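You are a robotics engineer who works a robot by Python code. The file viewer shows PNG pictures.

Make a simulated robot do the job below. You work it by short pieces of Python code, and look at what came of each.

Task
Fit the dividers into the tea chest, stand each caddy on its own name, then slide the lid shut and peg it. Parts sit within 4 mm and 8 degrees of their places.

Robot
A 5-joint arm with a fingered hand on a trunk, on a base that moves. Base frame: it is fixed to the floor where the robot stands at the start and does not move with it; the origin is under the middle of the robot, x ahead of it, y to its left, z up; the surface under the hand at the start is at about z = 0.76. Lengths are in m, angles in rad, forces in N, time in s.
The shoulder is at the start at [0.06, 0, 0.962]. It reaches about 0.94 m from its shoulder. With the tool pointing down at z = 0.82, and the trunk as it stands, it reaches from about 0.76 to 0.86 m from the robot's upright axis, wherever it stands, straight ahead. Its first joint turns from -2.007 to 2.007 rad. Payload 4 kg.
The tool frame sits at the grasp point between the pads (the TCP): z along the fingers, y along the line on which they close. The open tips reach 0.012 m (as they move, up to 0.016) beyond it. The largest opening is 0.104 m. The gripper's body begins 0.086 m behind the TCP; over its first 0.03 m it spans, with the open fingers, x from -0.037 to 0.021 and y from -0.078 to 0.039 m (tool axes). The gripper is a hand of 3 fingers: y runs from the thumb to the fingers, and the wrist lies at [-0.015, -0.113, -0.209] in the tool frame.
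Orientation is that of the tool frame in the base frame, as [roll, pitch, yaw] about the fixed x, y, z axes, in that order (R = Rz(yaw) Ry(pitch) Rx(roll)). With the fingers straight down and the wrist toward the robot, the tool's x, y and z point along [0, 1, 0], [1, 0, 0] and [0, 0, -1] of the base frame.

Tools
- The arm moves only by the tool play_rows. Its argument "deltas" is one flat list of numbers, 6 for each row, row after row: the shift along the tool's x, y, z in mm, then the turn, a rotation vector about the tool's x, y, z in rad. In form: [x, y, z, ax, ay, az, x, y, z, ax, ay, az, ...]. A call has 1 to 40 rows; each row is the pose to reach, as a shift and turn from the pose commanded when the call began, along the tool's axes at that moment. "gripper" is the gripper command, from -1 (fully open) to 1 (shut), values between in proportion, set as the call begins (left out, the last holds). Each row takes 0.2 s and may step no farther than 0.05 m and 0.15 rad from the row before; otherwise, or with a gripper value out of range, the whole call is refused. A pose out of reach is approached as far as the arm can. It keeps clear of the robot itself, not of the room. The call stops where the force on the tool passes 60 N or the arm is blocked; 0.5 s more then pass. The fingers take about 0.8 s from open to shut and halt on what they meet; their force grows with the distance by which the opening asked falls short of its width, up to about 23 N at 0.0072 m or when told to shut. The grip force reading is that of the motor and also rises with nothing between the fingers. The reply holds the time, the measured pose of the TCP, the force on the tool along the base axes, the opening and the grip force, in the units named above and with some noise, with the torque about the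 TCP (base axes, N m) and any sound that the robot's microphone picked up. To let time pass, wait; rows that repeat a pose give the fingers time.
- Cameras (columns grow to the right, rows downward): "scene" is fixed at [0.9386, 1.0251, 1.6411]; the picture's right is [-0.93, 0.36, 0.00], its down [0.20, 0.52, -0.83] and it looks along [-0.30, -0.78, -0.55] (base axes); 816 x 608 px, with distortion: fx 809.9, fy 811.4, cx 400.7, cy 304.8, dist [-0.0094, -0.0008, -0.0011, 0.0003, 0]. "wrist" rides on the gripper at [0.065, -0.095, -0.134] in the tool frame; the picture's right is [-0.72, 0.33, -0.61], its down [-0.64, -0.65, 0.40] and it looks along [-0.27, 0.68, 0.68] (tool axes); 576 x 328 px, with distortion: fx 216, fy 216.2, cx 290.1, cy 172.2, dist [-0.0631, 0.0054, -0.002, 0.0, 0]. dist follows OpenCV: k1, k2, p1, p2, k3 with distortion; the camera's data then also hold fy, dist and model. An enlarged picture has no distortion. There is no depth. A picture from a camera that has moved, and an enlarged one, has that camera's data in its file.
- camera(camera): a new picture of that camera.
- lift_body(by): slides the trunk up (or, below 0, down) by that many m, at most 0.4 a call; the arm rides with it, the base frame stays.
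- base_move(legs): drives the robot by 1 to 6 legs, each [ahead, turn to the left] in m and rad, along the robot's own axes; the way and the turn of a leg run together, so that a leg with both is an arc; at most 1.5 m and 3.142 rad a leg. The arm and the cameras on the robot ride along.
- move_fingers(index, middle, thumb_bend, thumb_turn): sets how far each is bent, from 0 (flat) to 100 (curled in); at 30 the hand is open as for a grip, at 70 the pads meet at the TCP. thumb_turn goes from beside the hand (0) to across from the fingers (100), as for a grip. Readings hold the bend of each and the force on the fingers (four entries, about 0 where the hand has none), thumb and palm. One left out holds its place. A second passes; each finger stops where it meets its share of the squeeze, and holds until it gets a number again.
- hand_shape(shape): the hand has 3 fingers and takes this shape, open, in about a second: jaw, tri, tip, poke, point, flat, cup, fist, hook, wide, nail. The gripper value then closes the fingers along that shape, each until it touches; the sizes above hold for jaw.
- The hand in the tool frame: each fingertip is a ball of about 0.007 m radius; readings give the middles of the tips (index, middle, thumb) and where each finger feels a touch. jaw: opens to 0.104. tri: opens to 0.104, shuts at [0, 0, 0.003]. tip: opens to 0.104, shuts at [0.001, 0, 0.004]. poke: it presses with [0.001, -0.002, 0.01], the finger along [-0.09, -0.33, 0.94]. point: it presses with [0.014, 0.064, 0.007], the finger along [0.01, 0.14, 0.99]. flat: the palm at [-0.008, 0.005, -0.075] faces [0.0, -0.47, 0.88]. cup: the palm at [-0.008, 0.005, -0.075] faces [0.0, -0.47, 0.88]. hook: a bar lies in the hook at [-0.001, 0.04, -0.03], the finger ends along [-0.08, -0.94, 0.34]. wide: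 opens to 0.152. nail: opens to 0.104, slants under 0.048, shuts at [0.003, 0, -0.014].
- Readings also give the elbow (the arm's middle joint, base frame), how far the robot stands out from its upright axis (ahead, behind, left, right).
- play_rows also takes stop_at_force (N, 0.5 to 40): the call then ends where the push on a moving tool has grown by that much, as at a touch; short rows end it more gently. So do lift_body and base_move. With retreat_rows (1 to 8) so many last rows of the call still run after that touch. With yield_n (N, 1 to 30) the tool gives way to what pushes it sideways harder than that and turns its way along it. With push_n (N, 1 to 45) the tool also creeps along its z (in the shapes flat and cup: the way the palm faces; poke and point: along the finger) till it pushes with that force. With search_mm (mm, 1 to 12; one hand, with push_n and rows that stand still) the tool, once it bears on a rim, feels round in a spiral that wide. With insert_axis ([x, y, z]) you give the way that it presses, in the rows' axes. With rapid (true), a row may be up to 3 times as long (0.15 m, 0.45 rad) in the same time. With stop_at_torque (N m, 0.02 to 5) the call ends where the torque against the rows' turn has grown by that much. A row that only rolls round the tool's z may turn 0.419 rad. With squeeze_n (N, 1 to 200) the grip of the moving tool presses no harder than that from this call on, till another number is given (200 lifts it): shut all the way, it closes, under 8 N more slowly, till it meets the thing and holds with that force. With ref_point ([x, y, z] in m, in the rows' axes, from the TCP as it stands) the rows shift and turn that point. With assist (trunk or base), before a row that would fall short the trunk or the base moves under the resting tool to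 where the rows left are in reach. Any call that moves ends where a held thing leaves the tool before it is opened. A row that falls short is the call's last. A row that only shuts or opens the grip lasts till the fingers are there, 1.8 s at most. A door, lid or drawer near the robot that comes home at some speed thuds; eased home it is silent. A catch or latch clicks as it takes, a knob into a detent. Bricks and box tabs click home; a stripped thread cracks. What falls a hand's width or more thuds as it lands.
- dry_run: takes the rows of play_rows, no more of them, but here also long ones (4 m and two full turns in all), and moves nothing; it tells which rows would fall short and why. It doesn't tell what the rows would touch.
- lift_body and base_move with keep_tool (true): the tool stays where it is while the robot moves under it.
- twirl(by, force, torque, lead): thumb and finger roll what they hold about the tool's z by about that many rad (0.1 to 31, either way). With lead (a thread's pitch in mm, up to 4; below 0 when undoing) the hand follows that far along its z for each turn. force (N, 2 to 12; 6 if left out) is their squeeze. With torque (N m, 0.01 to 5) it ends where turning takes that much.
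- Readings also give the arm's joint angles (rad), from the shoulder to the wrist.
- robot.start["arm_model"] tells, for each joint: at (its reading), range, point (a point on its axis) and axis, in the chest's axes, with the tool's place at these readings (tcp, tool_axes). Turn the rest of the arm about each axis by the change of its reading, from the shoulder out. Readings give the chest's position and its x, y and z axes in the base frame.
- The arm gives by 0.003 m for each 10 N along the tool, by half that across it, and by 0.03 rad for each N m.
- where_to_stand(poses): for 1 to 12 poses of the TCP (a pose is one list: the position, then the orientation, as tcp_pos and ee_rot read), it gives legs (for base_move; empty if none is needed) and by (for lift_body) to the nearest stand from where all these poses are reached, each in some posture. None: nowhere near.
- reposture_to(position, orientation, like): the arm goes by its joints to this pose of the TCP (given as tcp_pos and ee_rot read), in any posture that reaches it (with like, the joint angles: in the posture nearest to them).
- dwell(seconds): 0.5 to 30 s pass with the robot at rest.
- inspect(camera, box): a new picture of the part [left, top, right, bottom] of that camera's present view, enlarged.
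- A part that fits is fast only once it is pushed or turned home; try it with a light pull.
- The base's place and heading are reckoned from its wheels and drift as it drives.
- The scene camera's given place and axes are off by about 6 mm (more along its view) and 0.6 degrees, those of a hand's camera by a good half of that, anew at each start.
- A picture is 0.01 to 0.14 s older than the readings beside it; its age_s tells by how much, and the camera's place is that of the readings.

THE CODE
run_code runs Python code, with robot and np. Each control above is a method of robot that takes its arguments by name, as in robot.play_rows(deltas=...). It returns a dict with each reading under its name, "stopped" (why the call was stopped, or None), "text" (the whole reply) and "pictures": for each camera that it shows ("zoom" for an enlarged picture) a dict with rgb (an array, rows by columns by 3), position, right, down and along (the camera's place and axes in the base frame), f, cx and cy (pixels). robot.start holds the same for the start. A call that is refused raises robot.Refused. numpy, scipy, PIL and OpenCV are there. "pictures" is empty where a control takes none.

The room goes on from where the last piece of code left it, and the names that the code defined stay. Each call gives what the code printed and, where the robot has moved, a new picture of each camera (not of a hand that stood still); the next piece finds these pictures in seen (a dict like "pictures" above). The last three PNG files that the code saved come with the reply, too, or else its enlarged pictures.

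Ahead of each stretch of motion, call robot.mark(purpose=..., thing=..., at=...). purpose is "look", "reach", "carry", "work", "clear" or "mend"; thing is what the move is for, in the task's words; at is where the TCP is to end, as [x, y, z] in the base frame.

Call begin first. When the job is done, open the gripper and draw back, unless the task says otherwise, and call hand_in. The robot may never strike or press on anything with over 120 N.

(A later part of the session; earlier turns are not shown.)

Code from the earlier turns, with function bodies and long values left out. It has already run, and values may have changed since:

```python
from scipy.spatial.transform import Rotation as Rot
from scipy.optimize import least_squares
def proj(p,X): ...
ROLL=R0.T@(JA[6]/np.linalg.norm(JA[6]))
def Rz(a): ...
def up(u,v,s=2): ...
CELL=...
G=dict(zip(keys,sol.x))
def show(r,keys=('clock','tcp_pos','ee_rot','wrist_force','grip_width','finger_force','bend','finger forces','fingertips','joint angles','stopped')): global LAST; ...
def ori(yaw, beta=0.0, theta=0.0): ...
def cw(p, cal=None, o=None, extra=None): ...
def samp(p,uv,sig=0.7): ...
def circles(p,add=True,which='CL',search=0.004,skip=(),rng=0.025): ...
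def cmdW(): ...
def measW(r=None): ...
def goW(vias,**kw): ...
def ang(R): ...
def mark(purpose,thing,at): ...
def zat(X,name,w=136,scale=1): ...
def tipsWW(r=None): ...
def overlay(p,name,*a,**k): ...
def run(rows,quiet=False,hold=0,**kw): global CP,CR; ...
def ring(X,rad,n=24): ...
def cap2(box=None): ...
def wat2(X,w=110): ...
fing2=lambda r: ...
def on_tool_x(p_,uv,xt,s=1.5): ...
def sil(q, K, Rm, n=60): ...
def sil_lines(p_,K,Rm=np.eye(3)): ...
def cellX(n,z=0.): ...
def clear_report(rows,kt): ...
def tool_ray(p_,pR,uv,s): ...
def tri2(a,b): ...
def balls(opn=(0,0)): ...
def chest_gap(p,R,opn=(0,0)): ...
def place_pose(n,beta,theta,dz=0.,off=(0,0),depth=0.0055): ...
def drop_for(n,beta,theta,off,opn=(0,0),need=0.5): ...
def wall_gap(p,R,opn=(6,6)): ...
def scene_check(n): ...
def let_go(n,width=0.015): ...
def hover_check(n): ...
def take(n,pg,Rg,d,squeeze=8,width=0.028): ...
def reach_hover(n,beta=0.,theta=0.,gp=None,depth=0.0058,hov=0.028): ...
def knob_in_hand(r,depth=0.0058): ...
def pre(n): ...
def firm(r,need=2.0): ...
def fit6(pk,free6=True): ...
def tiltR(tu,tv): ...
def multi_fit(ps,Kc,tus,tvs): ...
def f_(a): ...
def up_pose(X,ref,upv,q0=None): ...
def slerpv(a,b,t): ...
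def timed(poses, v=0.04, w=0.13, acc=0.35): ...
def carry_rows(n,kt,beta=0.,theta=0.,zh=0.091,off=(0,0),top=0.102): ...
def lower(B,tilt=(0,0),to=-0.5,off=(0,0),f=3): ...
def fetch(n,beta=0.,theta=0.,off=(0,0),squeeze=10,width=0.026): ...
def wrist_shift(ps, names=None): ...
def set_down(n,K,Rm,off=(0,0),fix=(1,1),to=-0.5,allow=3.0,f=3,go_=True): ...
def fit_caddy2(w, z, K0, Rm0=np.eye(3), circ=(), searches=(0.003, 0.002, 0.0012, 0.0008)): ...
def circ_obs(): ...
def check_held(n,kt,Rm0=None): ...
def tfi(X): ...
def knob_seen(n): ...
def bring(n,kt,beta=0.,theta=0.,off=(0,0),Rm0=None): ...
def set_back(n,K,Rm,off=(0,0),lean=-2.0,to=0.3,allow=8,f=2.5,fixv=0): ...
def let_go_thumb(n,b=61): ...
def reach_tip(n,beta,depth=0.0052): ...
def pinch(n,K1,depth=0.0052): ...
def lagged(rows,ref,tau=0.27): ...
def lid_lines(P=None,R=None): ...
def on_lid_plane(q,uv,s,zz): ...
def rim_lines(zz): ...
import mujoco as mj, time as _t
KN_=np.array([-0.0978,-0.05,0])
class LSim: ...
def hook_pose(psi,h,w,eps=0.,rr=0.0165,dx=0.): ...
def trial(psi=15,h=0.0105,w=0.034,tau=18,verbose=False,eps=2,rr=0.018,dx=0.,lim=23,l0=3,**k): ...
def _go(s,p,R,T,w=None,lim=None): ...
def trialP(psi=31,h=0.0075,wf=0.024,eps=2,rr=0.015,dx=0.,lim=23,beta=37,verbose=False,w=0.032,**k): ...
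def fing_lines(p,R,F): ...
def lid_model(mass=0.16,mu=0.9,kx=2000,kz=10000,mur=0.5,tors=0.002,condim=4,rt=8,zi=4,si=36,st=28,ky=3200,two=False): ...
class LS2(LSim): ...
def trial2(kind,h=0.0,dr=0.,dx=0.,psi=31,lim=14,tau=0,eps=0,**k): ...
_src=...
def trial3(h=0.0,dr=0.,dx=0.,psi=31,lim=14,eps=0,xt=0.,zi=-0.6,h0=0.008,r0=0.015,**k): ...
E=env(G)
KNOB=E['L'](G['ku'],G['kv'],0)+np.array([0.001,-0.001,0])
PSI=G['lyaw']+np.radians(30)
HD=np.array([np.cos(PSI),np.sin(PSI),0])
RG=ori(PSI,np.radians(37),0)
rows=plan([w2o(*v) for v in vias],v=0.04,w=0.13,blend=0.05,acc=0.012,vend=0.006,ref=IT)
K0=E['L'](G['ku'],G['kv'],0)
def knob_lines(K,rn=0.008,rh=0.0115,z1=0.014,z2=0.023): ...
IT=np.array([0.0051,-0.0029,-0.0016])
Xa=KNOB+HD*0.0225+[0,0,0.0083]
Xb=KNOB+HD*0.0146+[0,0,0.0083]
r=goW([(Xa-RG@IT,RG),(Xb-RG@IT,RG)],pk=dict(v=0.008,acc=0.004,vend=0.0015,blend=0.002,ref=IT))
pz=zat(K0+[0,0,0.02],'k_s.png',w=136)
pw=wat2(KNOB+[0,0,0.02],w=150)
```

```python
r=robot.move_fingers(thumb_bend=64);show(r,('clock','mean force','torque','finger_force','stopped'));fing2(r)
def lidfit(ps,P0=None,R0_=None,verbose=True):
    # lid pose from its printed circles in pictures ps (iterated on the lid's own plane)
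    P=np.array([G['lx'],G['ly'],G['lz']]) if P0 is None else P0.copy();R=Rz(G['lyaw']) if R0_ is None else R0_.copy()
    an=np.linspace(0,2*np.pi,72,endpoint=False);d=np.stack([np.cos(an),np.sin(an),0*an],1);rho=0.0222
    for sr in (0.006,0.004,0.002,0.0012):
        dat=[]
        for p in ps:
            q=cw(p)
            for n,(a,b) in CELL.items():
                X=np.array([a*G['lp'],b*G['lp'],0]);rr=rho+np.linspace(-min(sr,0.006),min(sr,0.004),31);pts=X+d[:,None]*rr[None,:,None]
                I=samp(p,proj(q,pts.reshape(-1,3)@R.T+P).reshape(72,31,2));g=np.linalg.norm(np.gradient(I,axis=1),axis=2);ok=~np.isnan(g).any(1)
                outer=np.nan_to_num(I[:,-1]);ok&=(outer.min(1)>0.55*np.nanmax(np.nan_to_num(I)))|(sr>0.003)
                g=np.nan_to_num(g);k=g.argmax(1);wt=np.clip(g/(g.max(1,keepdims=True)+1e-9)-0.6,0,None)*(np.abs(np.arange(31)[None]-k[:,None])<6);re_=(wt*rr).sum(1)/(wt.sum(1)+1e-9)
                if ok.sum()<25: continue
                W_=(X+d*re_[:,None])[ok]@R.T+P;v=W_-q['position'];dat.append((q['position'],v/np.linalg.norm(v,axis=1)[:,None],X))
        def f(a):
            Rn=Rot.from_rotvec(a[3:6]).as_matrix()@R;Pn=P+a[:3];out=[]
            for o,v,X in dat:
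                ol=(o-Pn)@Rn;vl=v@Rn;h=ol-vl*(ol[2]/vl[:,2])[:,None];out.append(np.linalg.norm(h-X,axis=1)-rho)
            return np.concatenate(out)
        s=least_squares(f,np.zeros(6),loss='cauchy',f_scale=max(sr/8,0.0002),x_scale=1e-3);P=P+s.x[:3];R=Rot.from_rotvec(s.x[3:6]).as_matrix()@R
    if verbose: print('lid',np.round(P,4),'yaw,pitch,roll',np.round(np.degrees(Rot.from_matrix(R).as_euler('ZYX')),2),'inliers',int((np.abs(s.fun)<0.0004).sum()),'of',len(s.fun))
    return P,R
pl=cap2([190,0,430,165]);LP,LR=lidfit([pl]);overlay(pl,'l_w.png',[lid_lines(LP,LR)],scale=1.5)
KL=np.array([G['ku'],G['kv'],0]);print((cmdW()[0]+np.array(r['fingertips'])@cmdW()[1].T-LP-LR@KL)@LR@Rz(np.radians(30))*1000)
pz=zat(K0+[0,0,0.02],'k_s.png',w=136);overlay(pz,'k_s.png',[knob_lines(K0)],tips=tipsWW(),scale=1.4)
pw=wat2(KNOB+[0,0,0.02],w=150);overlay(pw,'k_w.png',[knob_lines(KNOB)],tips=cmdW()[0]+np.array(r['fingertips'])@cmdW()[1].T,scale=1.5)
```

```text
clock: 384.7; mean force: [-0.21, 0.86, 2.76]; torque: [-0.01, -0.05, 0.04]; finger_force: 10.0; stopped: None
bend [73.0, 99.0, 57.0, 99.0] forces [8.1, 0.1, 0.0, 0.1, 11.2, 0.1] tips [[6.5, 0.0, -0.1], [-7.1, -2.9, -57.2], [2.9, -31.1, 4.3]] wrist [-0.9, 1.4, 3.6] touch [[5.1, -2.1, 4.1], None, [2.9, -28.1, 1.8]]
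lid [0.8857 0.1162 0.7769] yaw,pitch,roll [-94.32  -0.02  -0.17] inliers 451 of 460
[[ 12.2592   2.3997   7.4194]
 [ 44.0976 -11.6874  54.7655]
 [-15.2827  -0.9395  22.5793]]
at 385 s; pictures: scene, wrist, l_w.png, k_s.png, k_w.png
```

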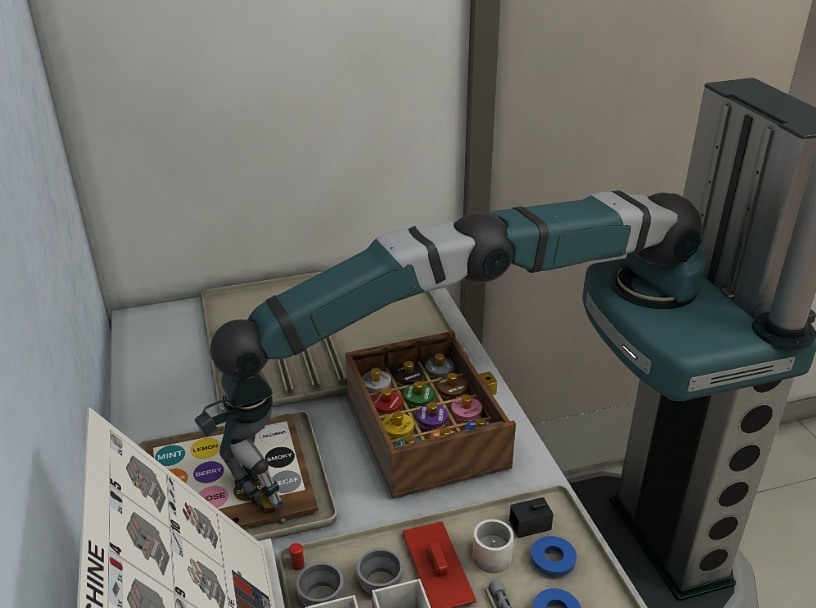

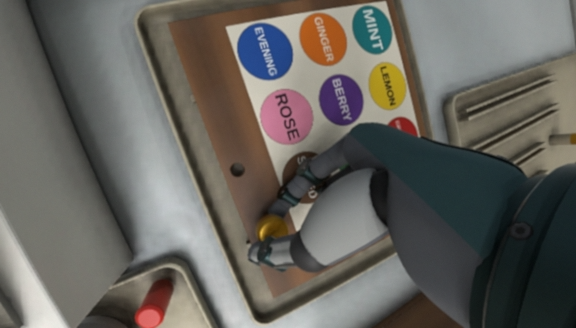

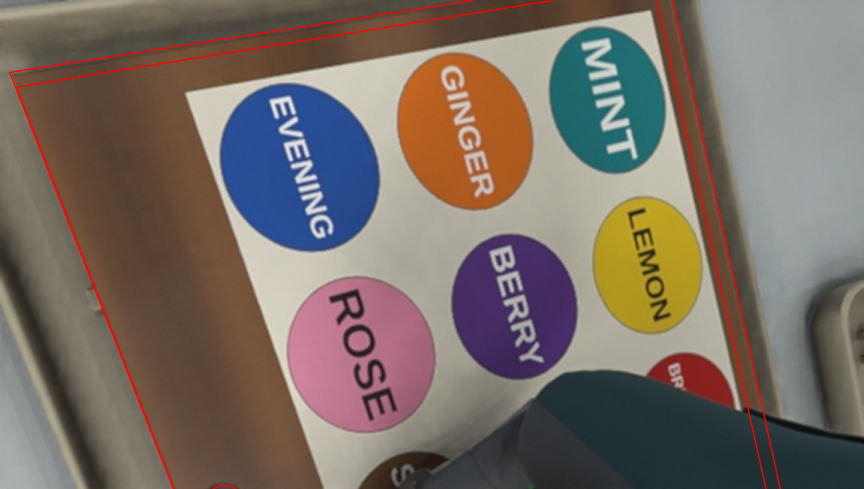

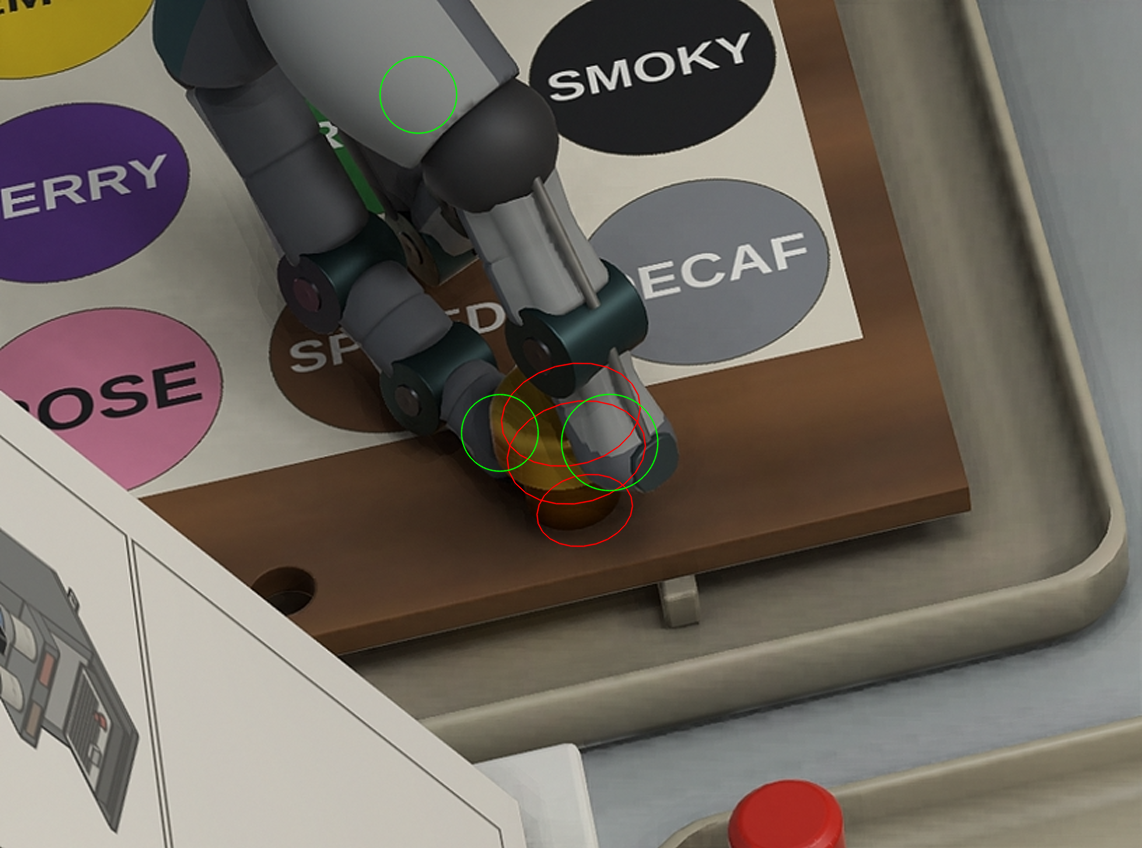

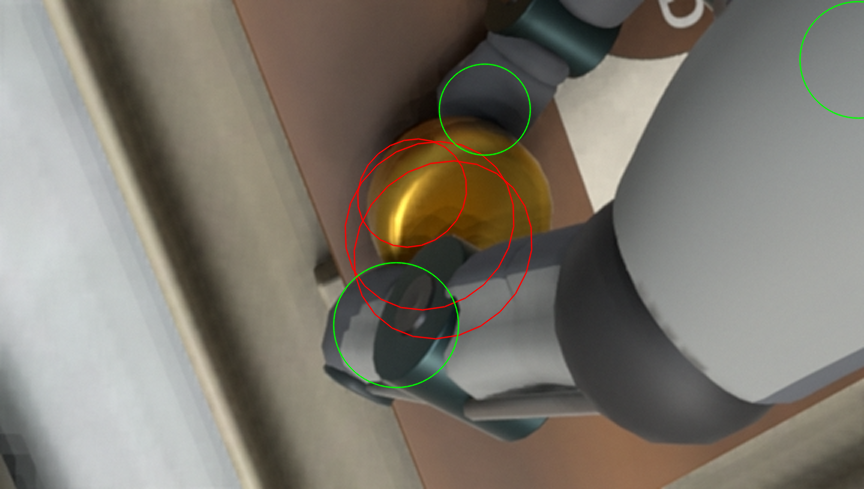

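```python
_src2=_src.replace('xt=0.):','xt=0.,ri=7):').replace('I_=[((0.5,0,zi),7)','I_=[((0.5,0,zi),ri)').replace('solref="0.008 1"','solref="0.02 1" solimp="0.9 0.95 0.001"')
exec(_src2)
for kw in [{},dict(mu=0.8),dict(mu=1.1),dict(mass=0.1),dict(mass=0.24),dict(condim=3),dict(xt=-2.5)]:
    print('%-16s'%str(kw),' | '.join((lambda s:s.brief()+' y%.0f'%s.yaw)(trial3(zi=zi,h0=0.0075,r0=0.014,lim=lim,ri=6,rt=6.8,**kw)) for zi,lim in [(-1.5,12),(-1.5,17),(-1.5,23),(1.6,17)]))
```

```text
{}               u 10.8 v  6.4 (14.7,13.3) (16.1,23.5) y-0 | u  8.3 v  4.7 (12.8,12.2) (15.4,22.7) y-0 | u  6.6 v  3.6 (11.7,11.9) (14.5,22.0) y-0 | u  7.2 v  4.1 (12.4,10.5) (13.8,24.3) y0
{'mu': 0.8}      u 11.0 v  6.5 (14.8,13.3) (16.1,23.5) y-0 | u  8.2 v  4.7 (12.8,12.3) (15.4,22.7) y-0 | u  6.6 v  3.6 (11.6,12.0) (14.5,22.0) y-0 | u  6.8 v  3.8 (12.3,10.4) (13.8,24.4) y0
{'mu': 1.1}      u 10.4 v  6.2 (14.6,13.2) (16.0,23.6) y-0 | u  8.1 v  4.6 (12.8,12.1) (15.4,22.6) y-0 | u  6.8 v  3.7 (11.8,11.9) (14.4,21.9) y-0 | u  7.5 v  4.2 (12.4,10.5) (13.9,24.2) y-0
{'mass': 0.1}    u  6.8 v  3.9 (12.8,11.7) (15.7,22.9) y-0 | u  5.1 v  2.7 (11.5,11.1) (14.7,21.9) y0 | u  2.5 v  1.2 (9.9,11.8) (13.9,22.1) y0 | u  7.2 v  4.2 (11.5,10.8) (13.4,23.3) y-0
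{'mass': 0.24}   u 13.8 v  8.0 (14.2,12.5) (17.1,21.5) y-1 | u 12.0 v  6.7 (13.9,13.2) (15.8,22.9) y-0 | u 10.4 v  5.8 (12.8,12.8) (15.1,22.4) y-0 | u  9.3 v  5.2 (12.9,11.1) (14.3,24.7) y-0
{'condim': 3}    u 27.4 v-15.0 (14.7,13.2) (16.1,23.5) y-8 | u  9.7 v  3.4 (13.0,12.5) (15.4,22.8) y-0 | u  8.1 v  2.2 (11.7,12.2) (14.5,22.0) y1 | u  8.6 v  2.0 (12.4,10.6) (13.9,24.3) y-0
{'xt': -2.5}     u 11.1 v  6.0 (14.5,13.2) (16.2,23.2) y1 | u  7.0 v  2.6 (12.7,11.2) (15.3,22.4) y1 | u  4.2 v -0.2 (11.6,10.6) (14.5,21.9) y5 | u  7.8 v  1.2 (12.3,10.2) (13.8,24.2) y3
at 385 s; pictures: none, as the robot has not moved
```

```python
p,R=cmdW();mark('carry','lid',E['C'](-0.095-0.185,-0.05,0.085))
r=goW([(p+[-0.002,0,0.035],R)],squeeze_n=20,hold=2,pk=dict(v=0.008,acc=0.002,vend=0.003));fing2(r);print(r['mean force'],r['torque'])
Kw=LP+LR@KL+[-0.002,0,0.035]
pl=cap2([170,0,450,190]);overlay(pl,'l_w.png',[lid_lines(LP+[-0.002,0,0.035],LR)],scale=1.5)
pz=zat(E['L'](-0.02,0,0.03),'k_s.png',w=240)
pw=wat2(Kw+[0,0,0.02],w=150);overlay(pw,'k_w.png',[knob_lines(Kw)],tips=cmdW()[0]+np.array(r['fingertips'])@cmdW()[1].T,scale=1.5)
```

```text
clock: 386.5; wrist_force: [0.1, 0.2, -1.0]; grip_width: 0.0169; finger_force: 9.1; stopped: None
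   at [0.8431 0.2059 0.8175] [-65.1661  36.9897  -0.    ]
    ['mean force: [0.39, -0.12, -1.18]']
bend [73.0, 99.0, 57.0, 96.0] forces [10.4, 0.0, 0.0, 0.0, 8.5, 0.0] tips [[8.0, 2.0, -0.4], [-7.1, -2.9, -57.2], [8.8, -29.8, 4.4]] wrist [0.1, 0.2, -1.0] touch [[7.8, -3.2, -1.7], None, [7.2, -25.7, -1.6]]
[0.39, -0.12, -1.18] [-0.02, 0.03, 0.0]
at 387 s; pictures: scene, wrist, l_w.png, k_s.png, k_w.png
```

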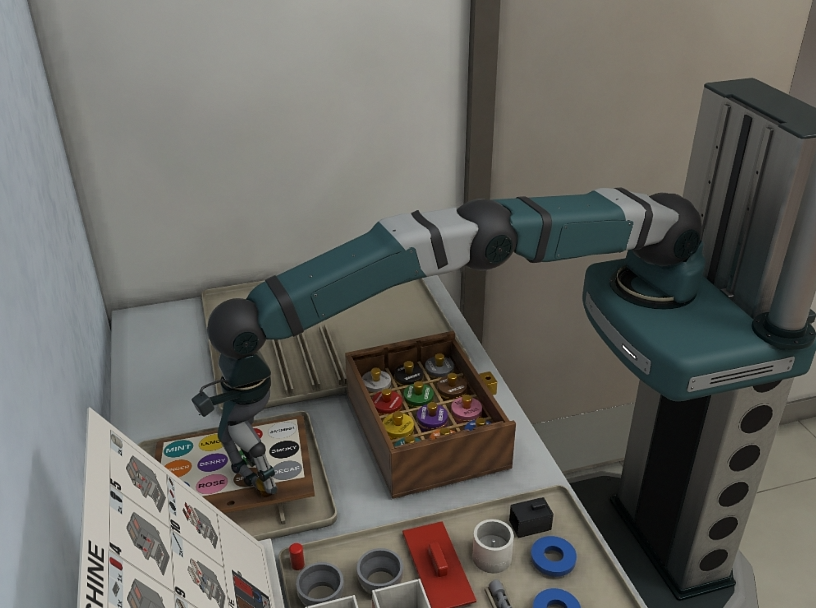

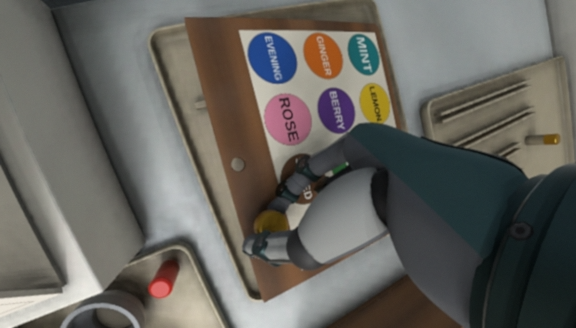

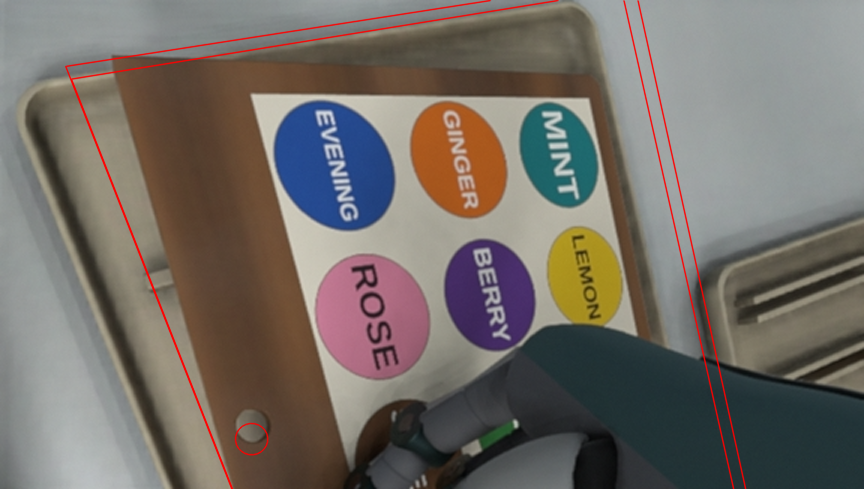

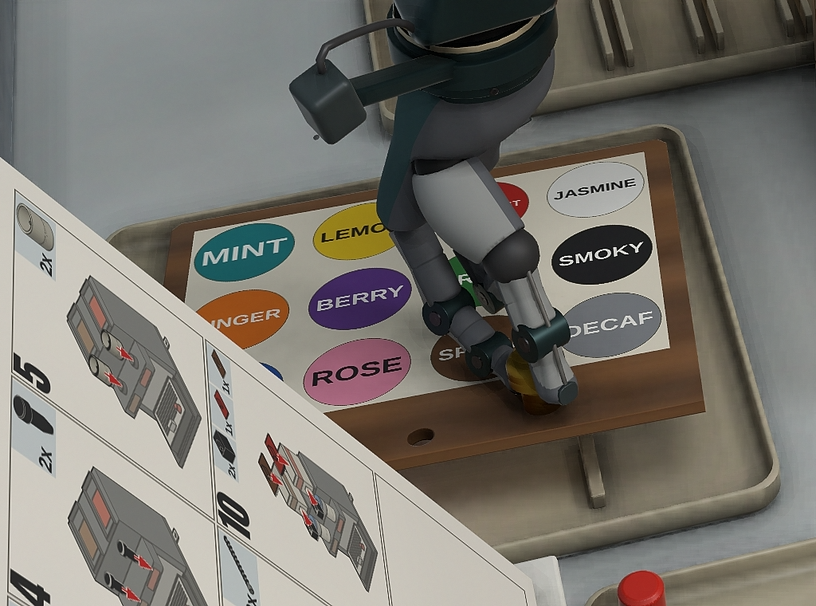

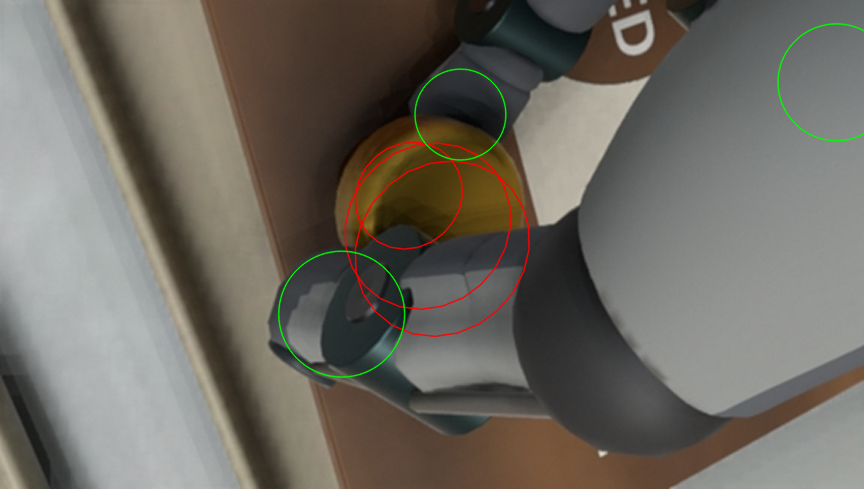

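```python
def lid_from_pts(obs,P0,R0_):
    # obs: (picture,(u,v),lid point)
    def f(a):
        Rn=Rot.from_rotvec(a[3:]).as_matrix()@R0_;return np.concatenate([proj(cw(p),P0+a[:3]+Rn@np.array(X))[0]-np.array(uv) for p,uv,X in obs])
    s=least_squares(f,np.zeros(6),x_scale=1e-3);return P0+s.x[:3],Rot.from_rotvec(s.x[3:]).as_matrix()@R0_,np.abs(s.fun).max()
cl=lambda n:[CELL[n][0]*G['lp'],CELL[n][1]*G['lp'],0]
ob_=[(pl,up(*uv,1.5),cl(n)) for n,uv in [('evening',(335,164)),('ginger',(459,158)),('mint',(559,154)),('rose',(372,317)),('berry',(490,294)),('lemon',(585,276))]]
P1,R1,e=lid_from_pts(ob_,LP,LR);print(e)
LP1,LR1=lidfit([pl],P1,R1)
print('tips',(cmdW()[0]+np.array(r['fingertips'])@cmdW()[1].T-LP1-LR1@KL)@LR1@Rz(np.radians(30))*1000)
print('corners z',[(np.round((LP1+LR1@np.array([u,v,-G['lt']]))[2]-(G['lz']-G['lt']),4)) for u in (G['lF'],G['lK']) for v in (-G['lB'],-0.063,0.06,G['lB'])])
print(LP1+LR1@KL,r['text'])
```

```text
0.46973968469959004
lid [0.8772 0.1161 0.7959] yaw,pitch,roll [-99.92   8.68  -2.94] inliers 419 of 507
tips [[ 13.3438   1.4958   7.4626]
 [ 36.795   -9.4371  60.4605]
 [-16.9583   0.3703  18.2067]]
corners z [np.float64(0.0401), np.float64(0.0375), np.float64(0.0312), np.float64(0.0285), np.float64(0.0095), np.float64(0.0069), np.float64(0.0007), np.float64(-0.002)]
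[0.8447 0.2196 0.8132] clock: 386.5
tcp_pos: [0.8501, 0.2093, 0.8175]
ee_rot: [-2.496, 0.0, 0.441]
wrist_force: [0.1, 0.2, -1.0]
mean force: [0.39, -0.12, -1.18]
torque: [-0.02, 0.03, 0.0]
grip_width: 0.0169
finger_force: 9.1
shape: fingers
bend: [73.0, 99.0, 57.0, 96.0]
finger forces: [10.4, 0.0, 0.0, 0.0, 8.5, 0.0]
fingertips: [[0.008, 0.002, -0.0004], [-0.0071, -0.0029, -0.0572], [0.0088, -0.0298, 0.0044]]
touch: [[0.0078, -0.0032, -0.0017], -, [0.0072, -0.0257, -0.0016]]
joint angles: [-0.162, 1.251, 0.0, 0.562, 0.0, 1.328, 1.213]
elbow: [0.4997, 0.1409, 1.1024]
joints allow a turn about the tool's z of: [0.0, 0.0]
trunk travel left (down, up): [-0.545, 0.445]
robot x, y, heading: [0.1063, 0.117, -0.076]
stands out: [0.811, 0.286, 0.326, 0.326]
chest position: [0.1064, 0.1184, 1.0313]
chest axes: [[0.9969, -0.0791, -0.0002], [0.0791, 0.9969, -0.0001], [0.0002, 0.0001, 1.0]]
at 387 s; pictures: none, as the robot has not moved
```

```python
mark('mend','lid',cmdW()[0])
r=robot.move_fingers(index=77,thumb_bend=74);show(r,('clock','mean force','torque','finger_force','stopped'));fing2(r)
def lidlook(P0,R0_,name='l_w.png',box=[170,0,450,190],guess=None):
    pl=cap2(box)
    best=None
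    Kw=P0+R0_@KL
    for du,dv,dy in (guess or [(0,0,0)]):
        Rn=Rz(np.radians(dy))@R0_@Rot.from_rotvec(np.radians([-dv,du,0])).as_matrix();Pn=Kw-Rn@KL
        X=np.array([cl(n) for n in ('evening','ginger','mint','rose','berry','lemon')]);an=np.linspace(0,2*np.pi,24,endpoint=False);d=np.stack([np.cos(an),np.sin(an),0*an],1)
        q=cw(pl);a=samp(pl,proj(q,(X[:,None]+d*0.019).reshape(-1,3)@Rn.T+Pn).reshape(6,24,2));b=samp(pl,proj(q,(X[:,None]+d*0.025).reshape(-1,3)@Rn.T+Pn).reshape(6,24,2))
        sc=np.nansum(b.min(2)-a.min(2))
        if best is None or sc>best[0]: best=(sc,Pn,Rn)
    P,R=lidfit([pl],best[1],best[2],verbose=False);P,R=lidfit([pl],P,R)
    p,Rt=cmdW();print('tips',np.round((p+np.array(LAST['fingertips'])@Rt.T-P-R@KL)@R@Rz(np.radians(30))*1000,1)[[0,2]].tolist(),'roll axis in lid u,v',np.round(np.degrees(np.arcsin((R.T@Rt@ROLL)[:2])),2))
    print('corners z',[round(float((P+R@np.array([u,v,-G['lt']]))[2]),4) for u in (G['lF'],G['lK']) for v in (-G['lB'],G['lB'])])
    overlay(pl,name,[lid_lines(P,R)],scale=1.5);return P,R
GS=[(a,b,c) for a in range(-10,11,2) for b in range(-6,7,2) for c in range(-8,9,2)]
LP2,LR2=lidlook(LP1,LR1,guess=GS)
pz=zat(E['L'](-0.02,0,0.03),'k_s.png',w=240)
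pw=wat2(LP2+LR2@(KL+[0,0,0.02]),w=150);overlay(pw,'k_w.png',[lid_lines(LP2,LR2)],tips=cmdW()[0]+np.array(r['fingertips'])@cmdW()[1].T,scale=1.5)
```

```text
clock: 387.5; mean force: [-0.21, 0.07, -0.5]; torque: [-0.01, 0.01, 0.03]; finger_force: 0.1; stopped: None
bend [76.0, 99.0, 69.0, 100.0] forces [0.0, 0.0, 0.0, 0.0, 0.1, 0.0] tips [[6.2, -8.8, -6.6], [-7.1, -2.9, -57.2], [1.2, -17.5, 3.6]] wrist [0.2, -0.6, -0.2] touch []
lid [0.8738 0.1093 0.78  ] yaw,pitch,roll [-94.1    0.01  -0.14] inliers 422 of 480
tips [[7.2, 14.4, 49.8], [-5.9, 9.6, 46.9]] roll axis in lid u,v [0.01 0.14]
corners z [0.7745, 0.774, 0.7745, 0.7739]
at 388 s; pictures: scene, wrist, l_w.png, k_s.png, k_w.png
```

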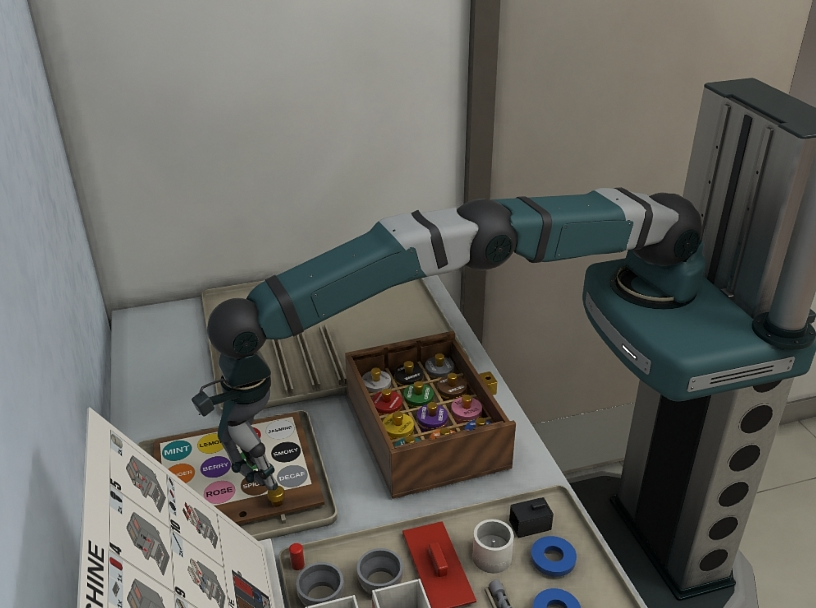

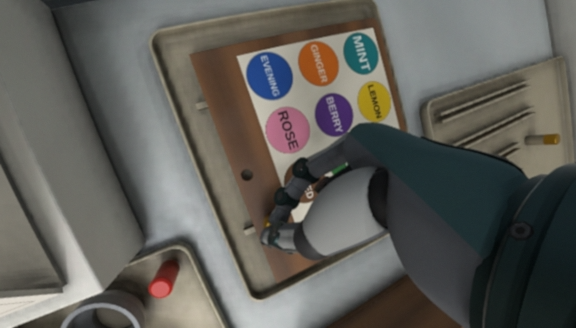

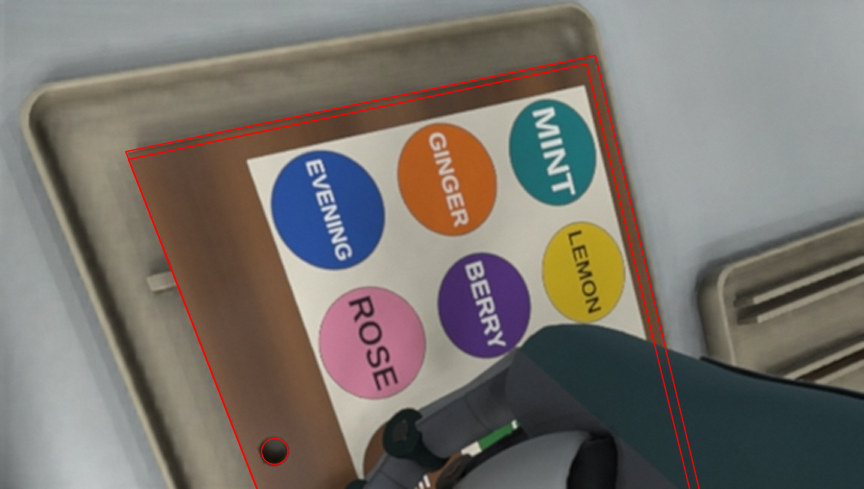

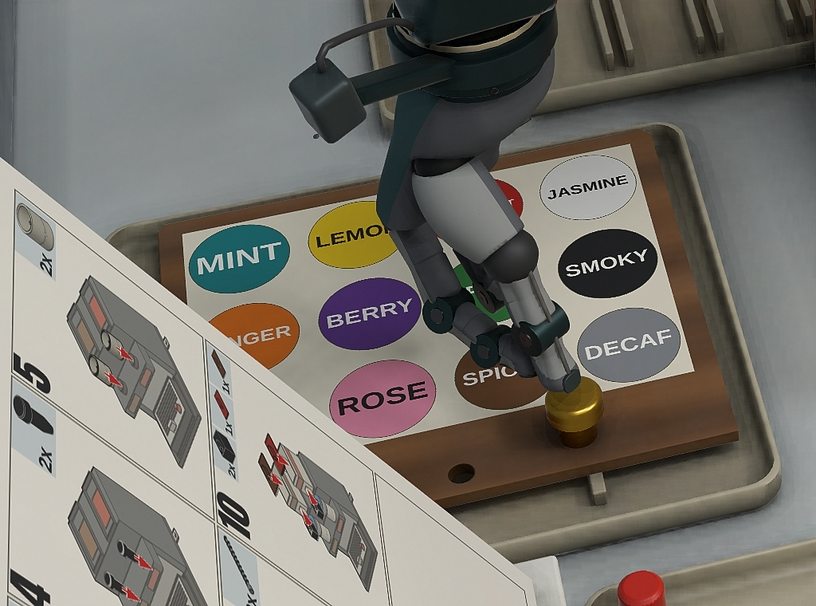

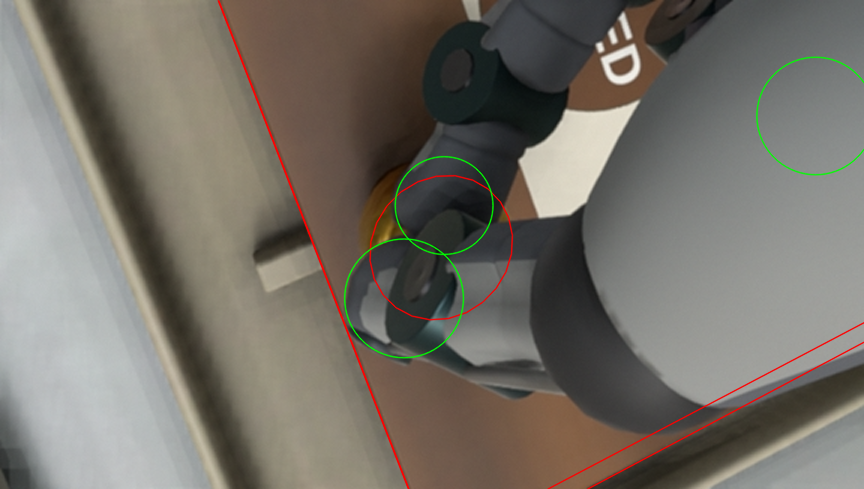

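```python
def jaw_model(mass=0.16,mu=0.9,kx=1500,kxt=700,kz=8000,mur=0.5,tors=0.002,condim=4,tc=0.014,extra=''):
    def fg(name,pts,k_,nail=None):
        g=f'<geom type="sphere" size="{pts[0][1]/1000}" pos="{" ".join(str(v/1000) for v in pts[0][0])}" class="f"/>'
        for a,b in zip(pts[:2],pts[1:3]):
            aa=np.array(a[0])+(np.array(b[0])-np.array(a[0]))*0.3
            g+=f'<geom type="capsule" size="{min(a[1],b[1])/1000-0.0004}" fromto="{" ".join(str(v/1000) for v in list(aa)+list(b[0]))}" class="f"/>'
        return f'''<body name="{name}" gravcomp="1"><inertial pos="0 0 0" mass="0.05" diaginertia="1e-5 1e-5 1e-5"/>
        <joint name="{name}x" type="slide" axis="1 0 0" stiffness="{k_}" damping="25" armature="0.1"/><joint name="{name}y" type="slide" axis="0 1 0" damping="60" armature="0.1"/><joint name="{name}z" type="slide" axis="0 0 1" stiffness="{kz}" damping="60" armature="0.1"/>{g}</body>'''
    I_=[((6,7,4),7),((7,15.5,-9),7),((9.5,24,-32),7.7)];M_=[((-11,7,3.7),7),((-11,22.8,-3),7),((-11.5,36.6,-29.5),7.7)];T_=[((0,-8,3),7.6),((0,-19.2,-15.6),8.5),((0,-30,-47),11)]
    xml=f'''<mujoco><option timestep="0.001" cone="elliptic" impratio="20" integrator="implicitfast" noslip_iterations="2"/>
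    <default><geom solref="0.005 1" solimp="0.95 0.99 0.001"/><default class="f"><geom contype="2" conaffinity="0" priority="1" condim="{condim}" friction="{mu} {tors} 0.0001" solref="{tc} 1" solimp="0.9 0.95 0.001"/></default></default>
    <worldbody><geom type="box" size="0.135 0.14 0.005" pos="-0.014 0 -0.0188" friction="{mur}"/>
    <geom type="box" size="0.11 0.003 0.004" pos="-0.014 -0.063 -0.0098" friction="{mur}"/><geom type="box" size="0.11 0.003 0.004" pos="-0.014 0.060 -0.0098" friction="{mur}"/>
    <body name="lid"><freejoint/><geom type="box" size="0.1012 0.1142 0.0029" pos="-0.0144 0 -0.0029" mass="{mass}" conaffinity="3" friction="{mur}"/>
    <geom type="cylinder" size="0.008 0.007" pos="-0.0978 -0.05 0.007" mass="0.002" conaffinity="3"/><geom type="cylinder" size="0.0117 0.0045" pos="-0.0978 -0.05 0.0185" mass="0.003" conaffinity="3"/></body>
    <body name="mc" mocap="true"/>
    <body name="hand" gravcomp="1"><freejoint/><inertial pos="0 0 -0.05" mass="2" diaginertia="0.01 0.01 0.01"/>{fg('i',I_,kx)}{fg('m',M_,kx)}{fg('t',T_,kxt)}</body>{extra}</worldbody>
    <equality><weld body1="mc" body2="hand" solref="0.01 1" solimp="0.99 0.999 0.001"/></equality>
    <actuator><position joint="iy" kp="3200"/><position joint="my" kp="3200"/><position joint="ty" kp="6400"/></actuator></mujoco>'''
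    return mj.MjModel.from_xml_string(xml)
class LJ(LSim):
    def __init__(s,p,R,w,**k):
        s.m=jaw_model(**k);s.d=mj.MjData(s.m);s.p,s.R,s.w=p,R,w;s.lim=23
        qq=Rot.from_matrix(R).as_quat()[[3,0,1,2]];s.d.mocap_pos[0]=p;s.d.mocap_quat[0]=qq;s.d.qpos[7:10]=p;s.d.qpos[10:14]=qq
        s.gi=[g for g in range(s.m.ngeom) if s.m.geom_type[g]==2];s.d.qpos[[15,18,21]]=[w/2,w/2,-w/2];s.go(p,R,0.1)
    def go(s,p,R,T,w=None,lim=None):
        if lim: s.lim=lim
        n=int(T/0.005);rv=Rot.from_matrix(s.R.T@R).as_rotvec();wt=getattr(s,'wt',s.w) if w is None else w;s.wt=wt
        for i in range(n):
            t=(i+1)/n;t=t*t*(3-2*t);s.d.mocap_pos[0]=s.p+(p-s.p)*t;s.d.mocap_quat[0]=Rot.from_matrix(s.R@Rot.from_rotvec(rv*t).as_matrix()).as_quat()[[3,0,1,2]]
            act=(s.d.qpos[15]+s.d.qpos[18])/2-s.d.qpos[21]
            s.w+=np.clip(max(wt,act-s.lim/3200)-s.w,-0.0002,0.0002);s.d.ctrl[:]=[s.w/2,s.w/2,-s.w/2];mj.mj_step(s.m,s.d,5)
        s.p,s.R=p,R
    def lid(s): return s.d.xpos[1].copy(),s.d.xmat[1].reshape(3,3).copy()
    def brief(s):
        P,Rl=s.lid();e=np.degrees(Rot.from_matrix(Rl).as_euler('ZYX'));tips=[(s.d.geom_xpos[g]-P)@Rl-KN_ for g in s.gi]
        return ('LOST' if np.linalg.norm(tips[2])>0.045 else 'y%4.0f p%5.1f r%5.1f'%tuple(e))+' '+''.join('(%.0f,%.0f)'%(np.hypot(*t[:2])*1e3,t[2]*1e3) for t in tips)
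def gripR(psi,delta,adir):
    # hand in the lid frame: roll axis leaning by delta toward adir, pinch line heading psi (degrees)
    T=Rot.from_rotvec(np.radians(delta)*np.array([np.sin(np.radians(adir)),-np.cos(np.radians(adir)),0])).as_matrix()
    f=lambda a:(lambda R:(np.degrees(np.arctan2(R[1,1],R[0,1]))-psi+180)%360-180)(T@ori(a[0],np.radians(37),0))
    a=least_squares(f,[np.radians(psi)]).x[0];return T@ori(a,np.radians(37),0)
def jaw_place(R,w=0.015,h=0.0003):
    # TCP (from the knob's foot) with the knob centred in the shut jaw and the lowest finger part h over the lid
    P=np.array([(6,7,4),(7,15.5,-9),(-11,7,3.7),(-11,22.8,-3),(0,-8,3)])/1000+np.array([1,1,1,1,-1])[:,None]*[0,w/2,0];rad=np.array([7,7,7,7,8.5])/1000
    Q=P@R.T;z=h-(Q[:,2]-rad).min();hz=Q[[0,2,4],2]+z;rr=np.maximum(0.015,0.0117+np.sqrt(np.clip(0.007**2-np.clip(0.014-hz,0,None)**2,0,None)))
    d=R[:2,1]/np.linalg.norm(R[:2,1]);s=least_squares(lambda c:(lambda e:[e[0]-e[1],(e[0]+e[1])/2-e[2]])(np.linalg.norm(Q[[0,2,4],:2]-c,axis=1)-rr),Q[[0,2,4],:2].mean(0)-0.003*d,x_scale=1e-3)
    return np.r_[-s.x,z]
def trialJ(psi,delta,adir,err=(0,0,0),lim=23,**k):
    R=gripR(psi,delta,adir);p=KN_+jaw_place(R)+np.array(err)/1000
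    s=LJ(p+[0,0,0.002],R,0.026,**k);s.go(p,R,0.3,w=0.018);s.go(p,R,0.8,w=-0.01,lim=lim);s.go(p+[0,0,0.16],R,2.0);s.go(s.p,R,2);return s
for psi,delta in [(103,37),(103,25),(103,15),(80,30),(80,20),(60,35),(60,25),(60,17),(45,35),(45,25),(31,30)]:
    R=gripR(psi,delta,103);print(psi,delta,np.round(ang(R)),' | '.join(trialJ(psi,delta,103,**kw).brief() for kw in [{},dict(err=(0,0,2)),dict(mass=0.22,mu=0.8,tors=0.0005)]))
print()
for psi,delta in [(0,37),(0,27),(0,17),(15,30),(15,20),(25,30),(25,20),(25,12)]:
    R=gripR(psi,delta,0);print(psi,delta,np.round(ang(R)),' | '.join(trialJ(psi,delta,0,**kw).brief() for kw in [{},dict(err=(0,0,2)),dict(mass=0.22,mu=0.8,tors=0.0005)]))
```

```text
103 37 [103.   0.   0.] y -17 p 23.3 r-21.6 (14,9)(18,21)(13,7) | y -17 p 14.8 r-11.1 (14,8)(17,12)(14,8) | y -13 p 14.4 r-10.3 (14,7)(17,12)(14,7)
103 25 [103.  12.  -0.] y -18 p 31.4 r-31.4 (15,9)(16,27)(16,12) | y -20 p 36.1 r-27.5 (15,10)(15,28)(16,15) | y  -9 p 15.7 r -7.0 (14,7)(16,11)(17,14)
103 15 [103.  22.   0.] y -16 p 30.5 r-32.3 (15,10)(16,26)(16,17) | y  -7 p 30.5 r-29.3 (17,12)(17,26)(16,19) | y  -6 p 24.2 r-17.7 (14,8)(17,16)(17,19)
80 30 [78. 10. 14.] y  -6 p  7.2 r -7.8 (17,14)(16,10)(16,15) | y  -7 p 15.0 r-20.0 (17,21)(17,19)(16,16) | y -38 p 21.6 r -2.7 (14,8)(15,10)(17,16)
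80 20 [77. 19.  9.] y  -4 p 10.6 r -6.5 (17,12)(16,11)(17,19) | y -11 p 21.0 r-16.5 (17,16)(17,20)(16,20) | y -24 p 33.3 r -9.5 (14,8)(17,17)(17,18)
60 35 [52. 16. 28.] y -23 p  8.8 r-16.7 (17,19)(17,11)(17,19) | y -34 p  6.0 r-14.0 (16,17)(16,10)(17,22) | y -49 p 46.4 r-20.5 (17,16)(18,23)(17,17)
60 25 [52. 21. 20.] y -24 p  7.2 r-15.0 (17,16)(17,11)(17,21) | y -23 p -1.7 r-17.0 (17,18)(17,11)(16,24) | y -40 p 42.9 r-18.7 (17,15)(17,24)(17,19)
60 17 [54. 26. 13.] y -11 p  2.1 r-11.6 (17,15)(16,10)(16,24) | y  -8 p -3.6 r-10.1 (17,16)(15,10)(15,26) | y -37 p 55.9 r-12.3 (17,13)(13,29)(17,21)
45 35 [28. 28. 34.] y -18 p  0.8 r-27.3 (16,20)(14,8)(16,25) | LOST (18,185)(19,176)(13,184) | y -26 p 10.9 r-20.5 (16,20)(16,10)(16,25)
45 25 [32. 29. 24.] y -11 p -1.0 r-18.7 (17,18)(14,8)(15,26) | LOST (17,183)(18,176)(12,184) | y -18 p  4.6 r-13.2 (17,17)(15,9)(15,26)
31 30 [ 9. 39. 30.] LOST (17,187)(19,178)(13,187) | LOST (16,189)(19,180)(12,189) | LOST (16,187)(19,178)(12,187)

0 37 [-0.  0.  0.] y  -5 p 10.5 r -9.1 (17,12)(15,9)(14,7) | y  -4 p 13.2 r-11.7 (17,13)(14,9)(14,7) | y  -0 p 10.8 r -9.3 (17,10)(14,8)(14,7)
0 27 [-0. 10.  0.] y  -3 p 24.6 r-19.8 (17,14)(14,7)(14,7) | y -22 p 12.2 r-13.3 (17,15)(17,12)(16,14) | y  -9 p 20.8 r-14.7 (17,11)(14,8)(14,7)
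0 17 [-0. 20.  0.] y -18 p 12.6 r-11.4 (16,12)(17,11)(17,17) | y -25 p 13.1 r-21.5 (16,16)(18,12)(16,19) | y -13 p 15.1 r-27.9 (17,15)(15,8)(17,17)
15 30 [16.  8. -9.] y  -5 p 11.5 r -6.5 (16,11)(18,15)(16,12) | y  -7 p  3.9 r -1.3 (15,10)(18,14)(16,16) | y  26 p  8.7 r-20.3 (17,12)(14,8)(17,13)
15 20 [17. 18. -6.] y  -9 p  8.1 r -8.5 (16,11)(18,12)(16,17) | y  -4 p  9.3 r -3.3 (16,12)(18,15)(17,20) | y   9 p  8.8 r-25.9 (17,14)(15,9)(17,17)
25 30 [ 28.  11. -15.] y  -2 p  6.8 r -3.4 (15,9)(18,15)(16,15) | y   2 p 10.7 r -4.7 (17,13)(17,18)(16,17) | y   5 p 10.5 r -6.6 (16,10)(17,15)(17,14)
25 20 [ 28.  20. -10.] y   2 p 12.0 r -5.9 (16,11)(18,15)(17,19) | y   4 p 11.9 r -4.2 (17,13)(17,17)(17,21) | y   2 p  9.9 r -9.7 (16,11)(18,14)(17,19)
25 12 [28. 26. -6.] y  -4 p  7.4 r-11.0 (16,11)(17,12)(17,21) | y  -6 p -0.9 r -4.0 (15,10)(17,11)(16,25) | y  -2 p  9.4 r-16.2 (16,11)(17,11)(17,20)
at 388 s; pictures: none, as the robot has not moved
```

```python
def hist(psi,delta,adir,opt={},**k):
    R=gripR(psi,delta,adir);p=KN_+jaw_place(R);s=LJ(p+[0,0,0.002],R,0.026,**k)
    for a,b in opt.items(): setattr(s.m.opt,a,b)
    s.go(p,R,0.3,w=0.018);s.go(p,R,0.8,w=-0.01,lim=23);print(opt,'closed',s.brief());s.go(p+[0,0,0.16],R,2.0)
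    for i in range(4): print('   ',s.brief(),np.round(s.d.actuator_force,1),np.round(np.abs(s.d.qvel[3:6]).max(),3));s.go(s.p,R,2)
hist(0,27,0);hist(0,27,0,dict(noslip_iterations=0));hist(0,27,0,dict(noslip_iterations=0,impratio=200));hist(103,30,103,dict(noslip_iterations=0,impratio=200))
```

```text
{} closed y  -0 p -0.0 r  0.0 (14,8)(14,8)(17,14)
    y -10 p  9.7 r-12.9 (16,11)(15,9)(17,12) [-16.7  -6.4  22.9] 0.122
    y  -3 p 24.6 r-19.8 (17,14)(14,7)(14,7) [-16.8  -6.4  22.9] 0.036
    y   1 p 26.8 r-19.8 (18,16)(14,8)(13,7) [-16.4  -6.8  22.9] 0.041
    y   5 p 28.1 r-19.7 (18,18)(14,8)(13,7) [-15.2  -8.   22.9] 0.002
{'noslip_iterations': 0} closed y  -0 p  0.1 r -0.0 (14,7)(14,8)(17,13)
    y -13 p 17.1 r -9.1 (15,8)(14,8)(14,7) [-16.5  -6.6  22.8] 0.055
    y -21 p 17.1 r-10.4 (15,8)(14,7)(14,7) [-17.7  -5.4  22.8] 0.095
    y -34 p 16.9 r-12.5 (15,7)(14,7)(14,7) [-19.4  -3.7  22.8] 0.123
    y -45 p 16.9 r-14.7 (15,7)(14,7)(15,7) [-16.   -1.9  17.5] 0.013
{'noslip_iterations': 0, 'impratio': 200} closed y  -0 p -0.0 r  0.0 (14,7)(14,8)(17,14)
    y -10 p  6.9 r-10.8 (15,9)(14,8)(17,12) [-15.4  -7.7  22.9] 0.027
    y  -9 p 17.6 r-11.1 (15,9)(14,7)(14,7) [-16.7  -6.5  22.9] 0.003
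    y  -9 p 17.6 r-11.3 (15,9)(14,7)(14,7) [-16.6  -6.5  22.9] 0.002
    y  -8 p 17.6 r-11.5 (15,9)(14,7)(14,7) [-16.6  -6.5  22.9] 0.002
{'noslip_iterations': 0, 'impratio': 200} closed y   0 p -0.0 r  0.0 (14,7)(14,8)(17,12)
    y  -7 p  8.1 r-13.1 (14,6)(15,9)(14,7) [-12.5 -10.6  22.9] 0.008
    y  -8 p  8.5 r-13.5 (14,6)(14,9)(14,7) [-12.8 -10.3  22.9] 0.004
    y  -8 p  8.7 r-13.7 (14,6)(14,9)(14,7) [-13.  -10.1  22.9] 0.003
    y  -8 p  8.8 r-13.7 (14,6)(14,9)(14,7) [-13.2  -9.9  22.9] 0.002
at 388 s; pictures: none, as the robot has not moved
```

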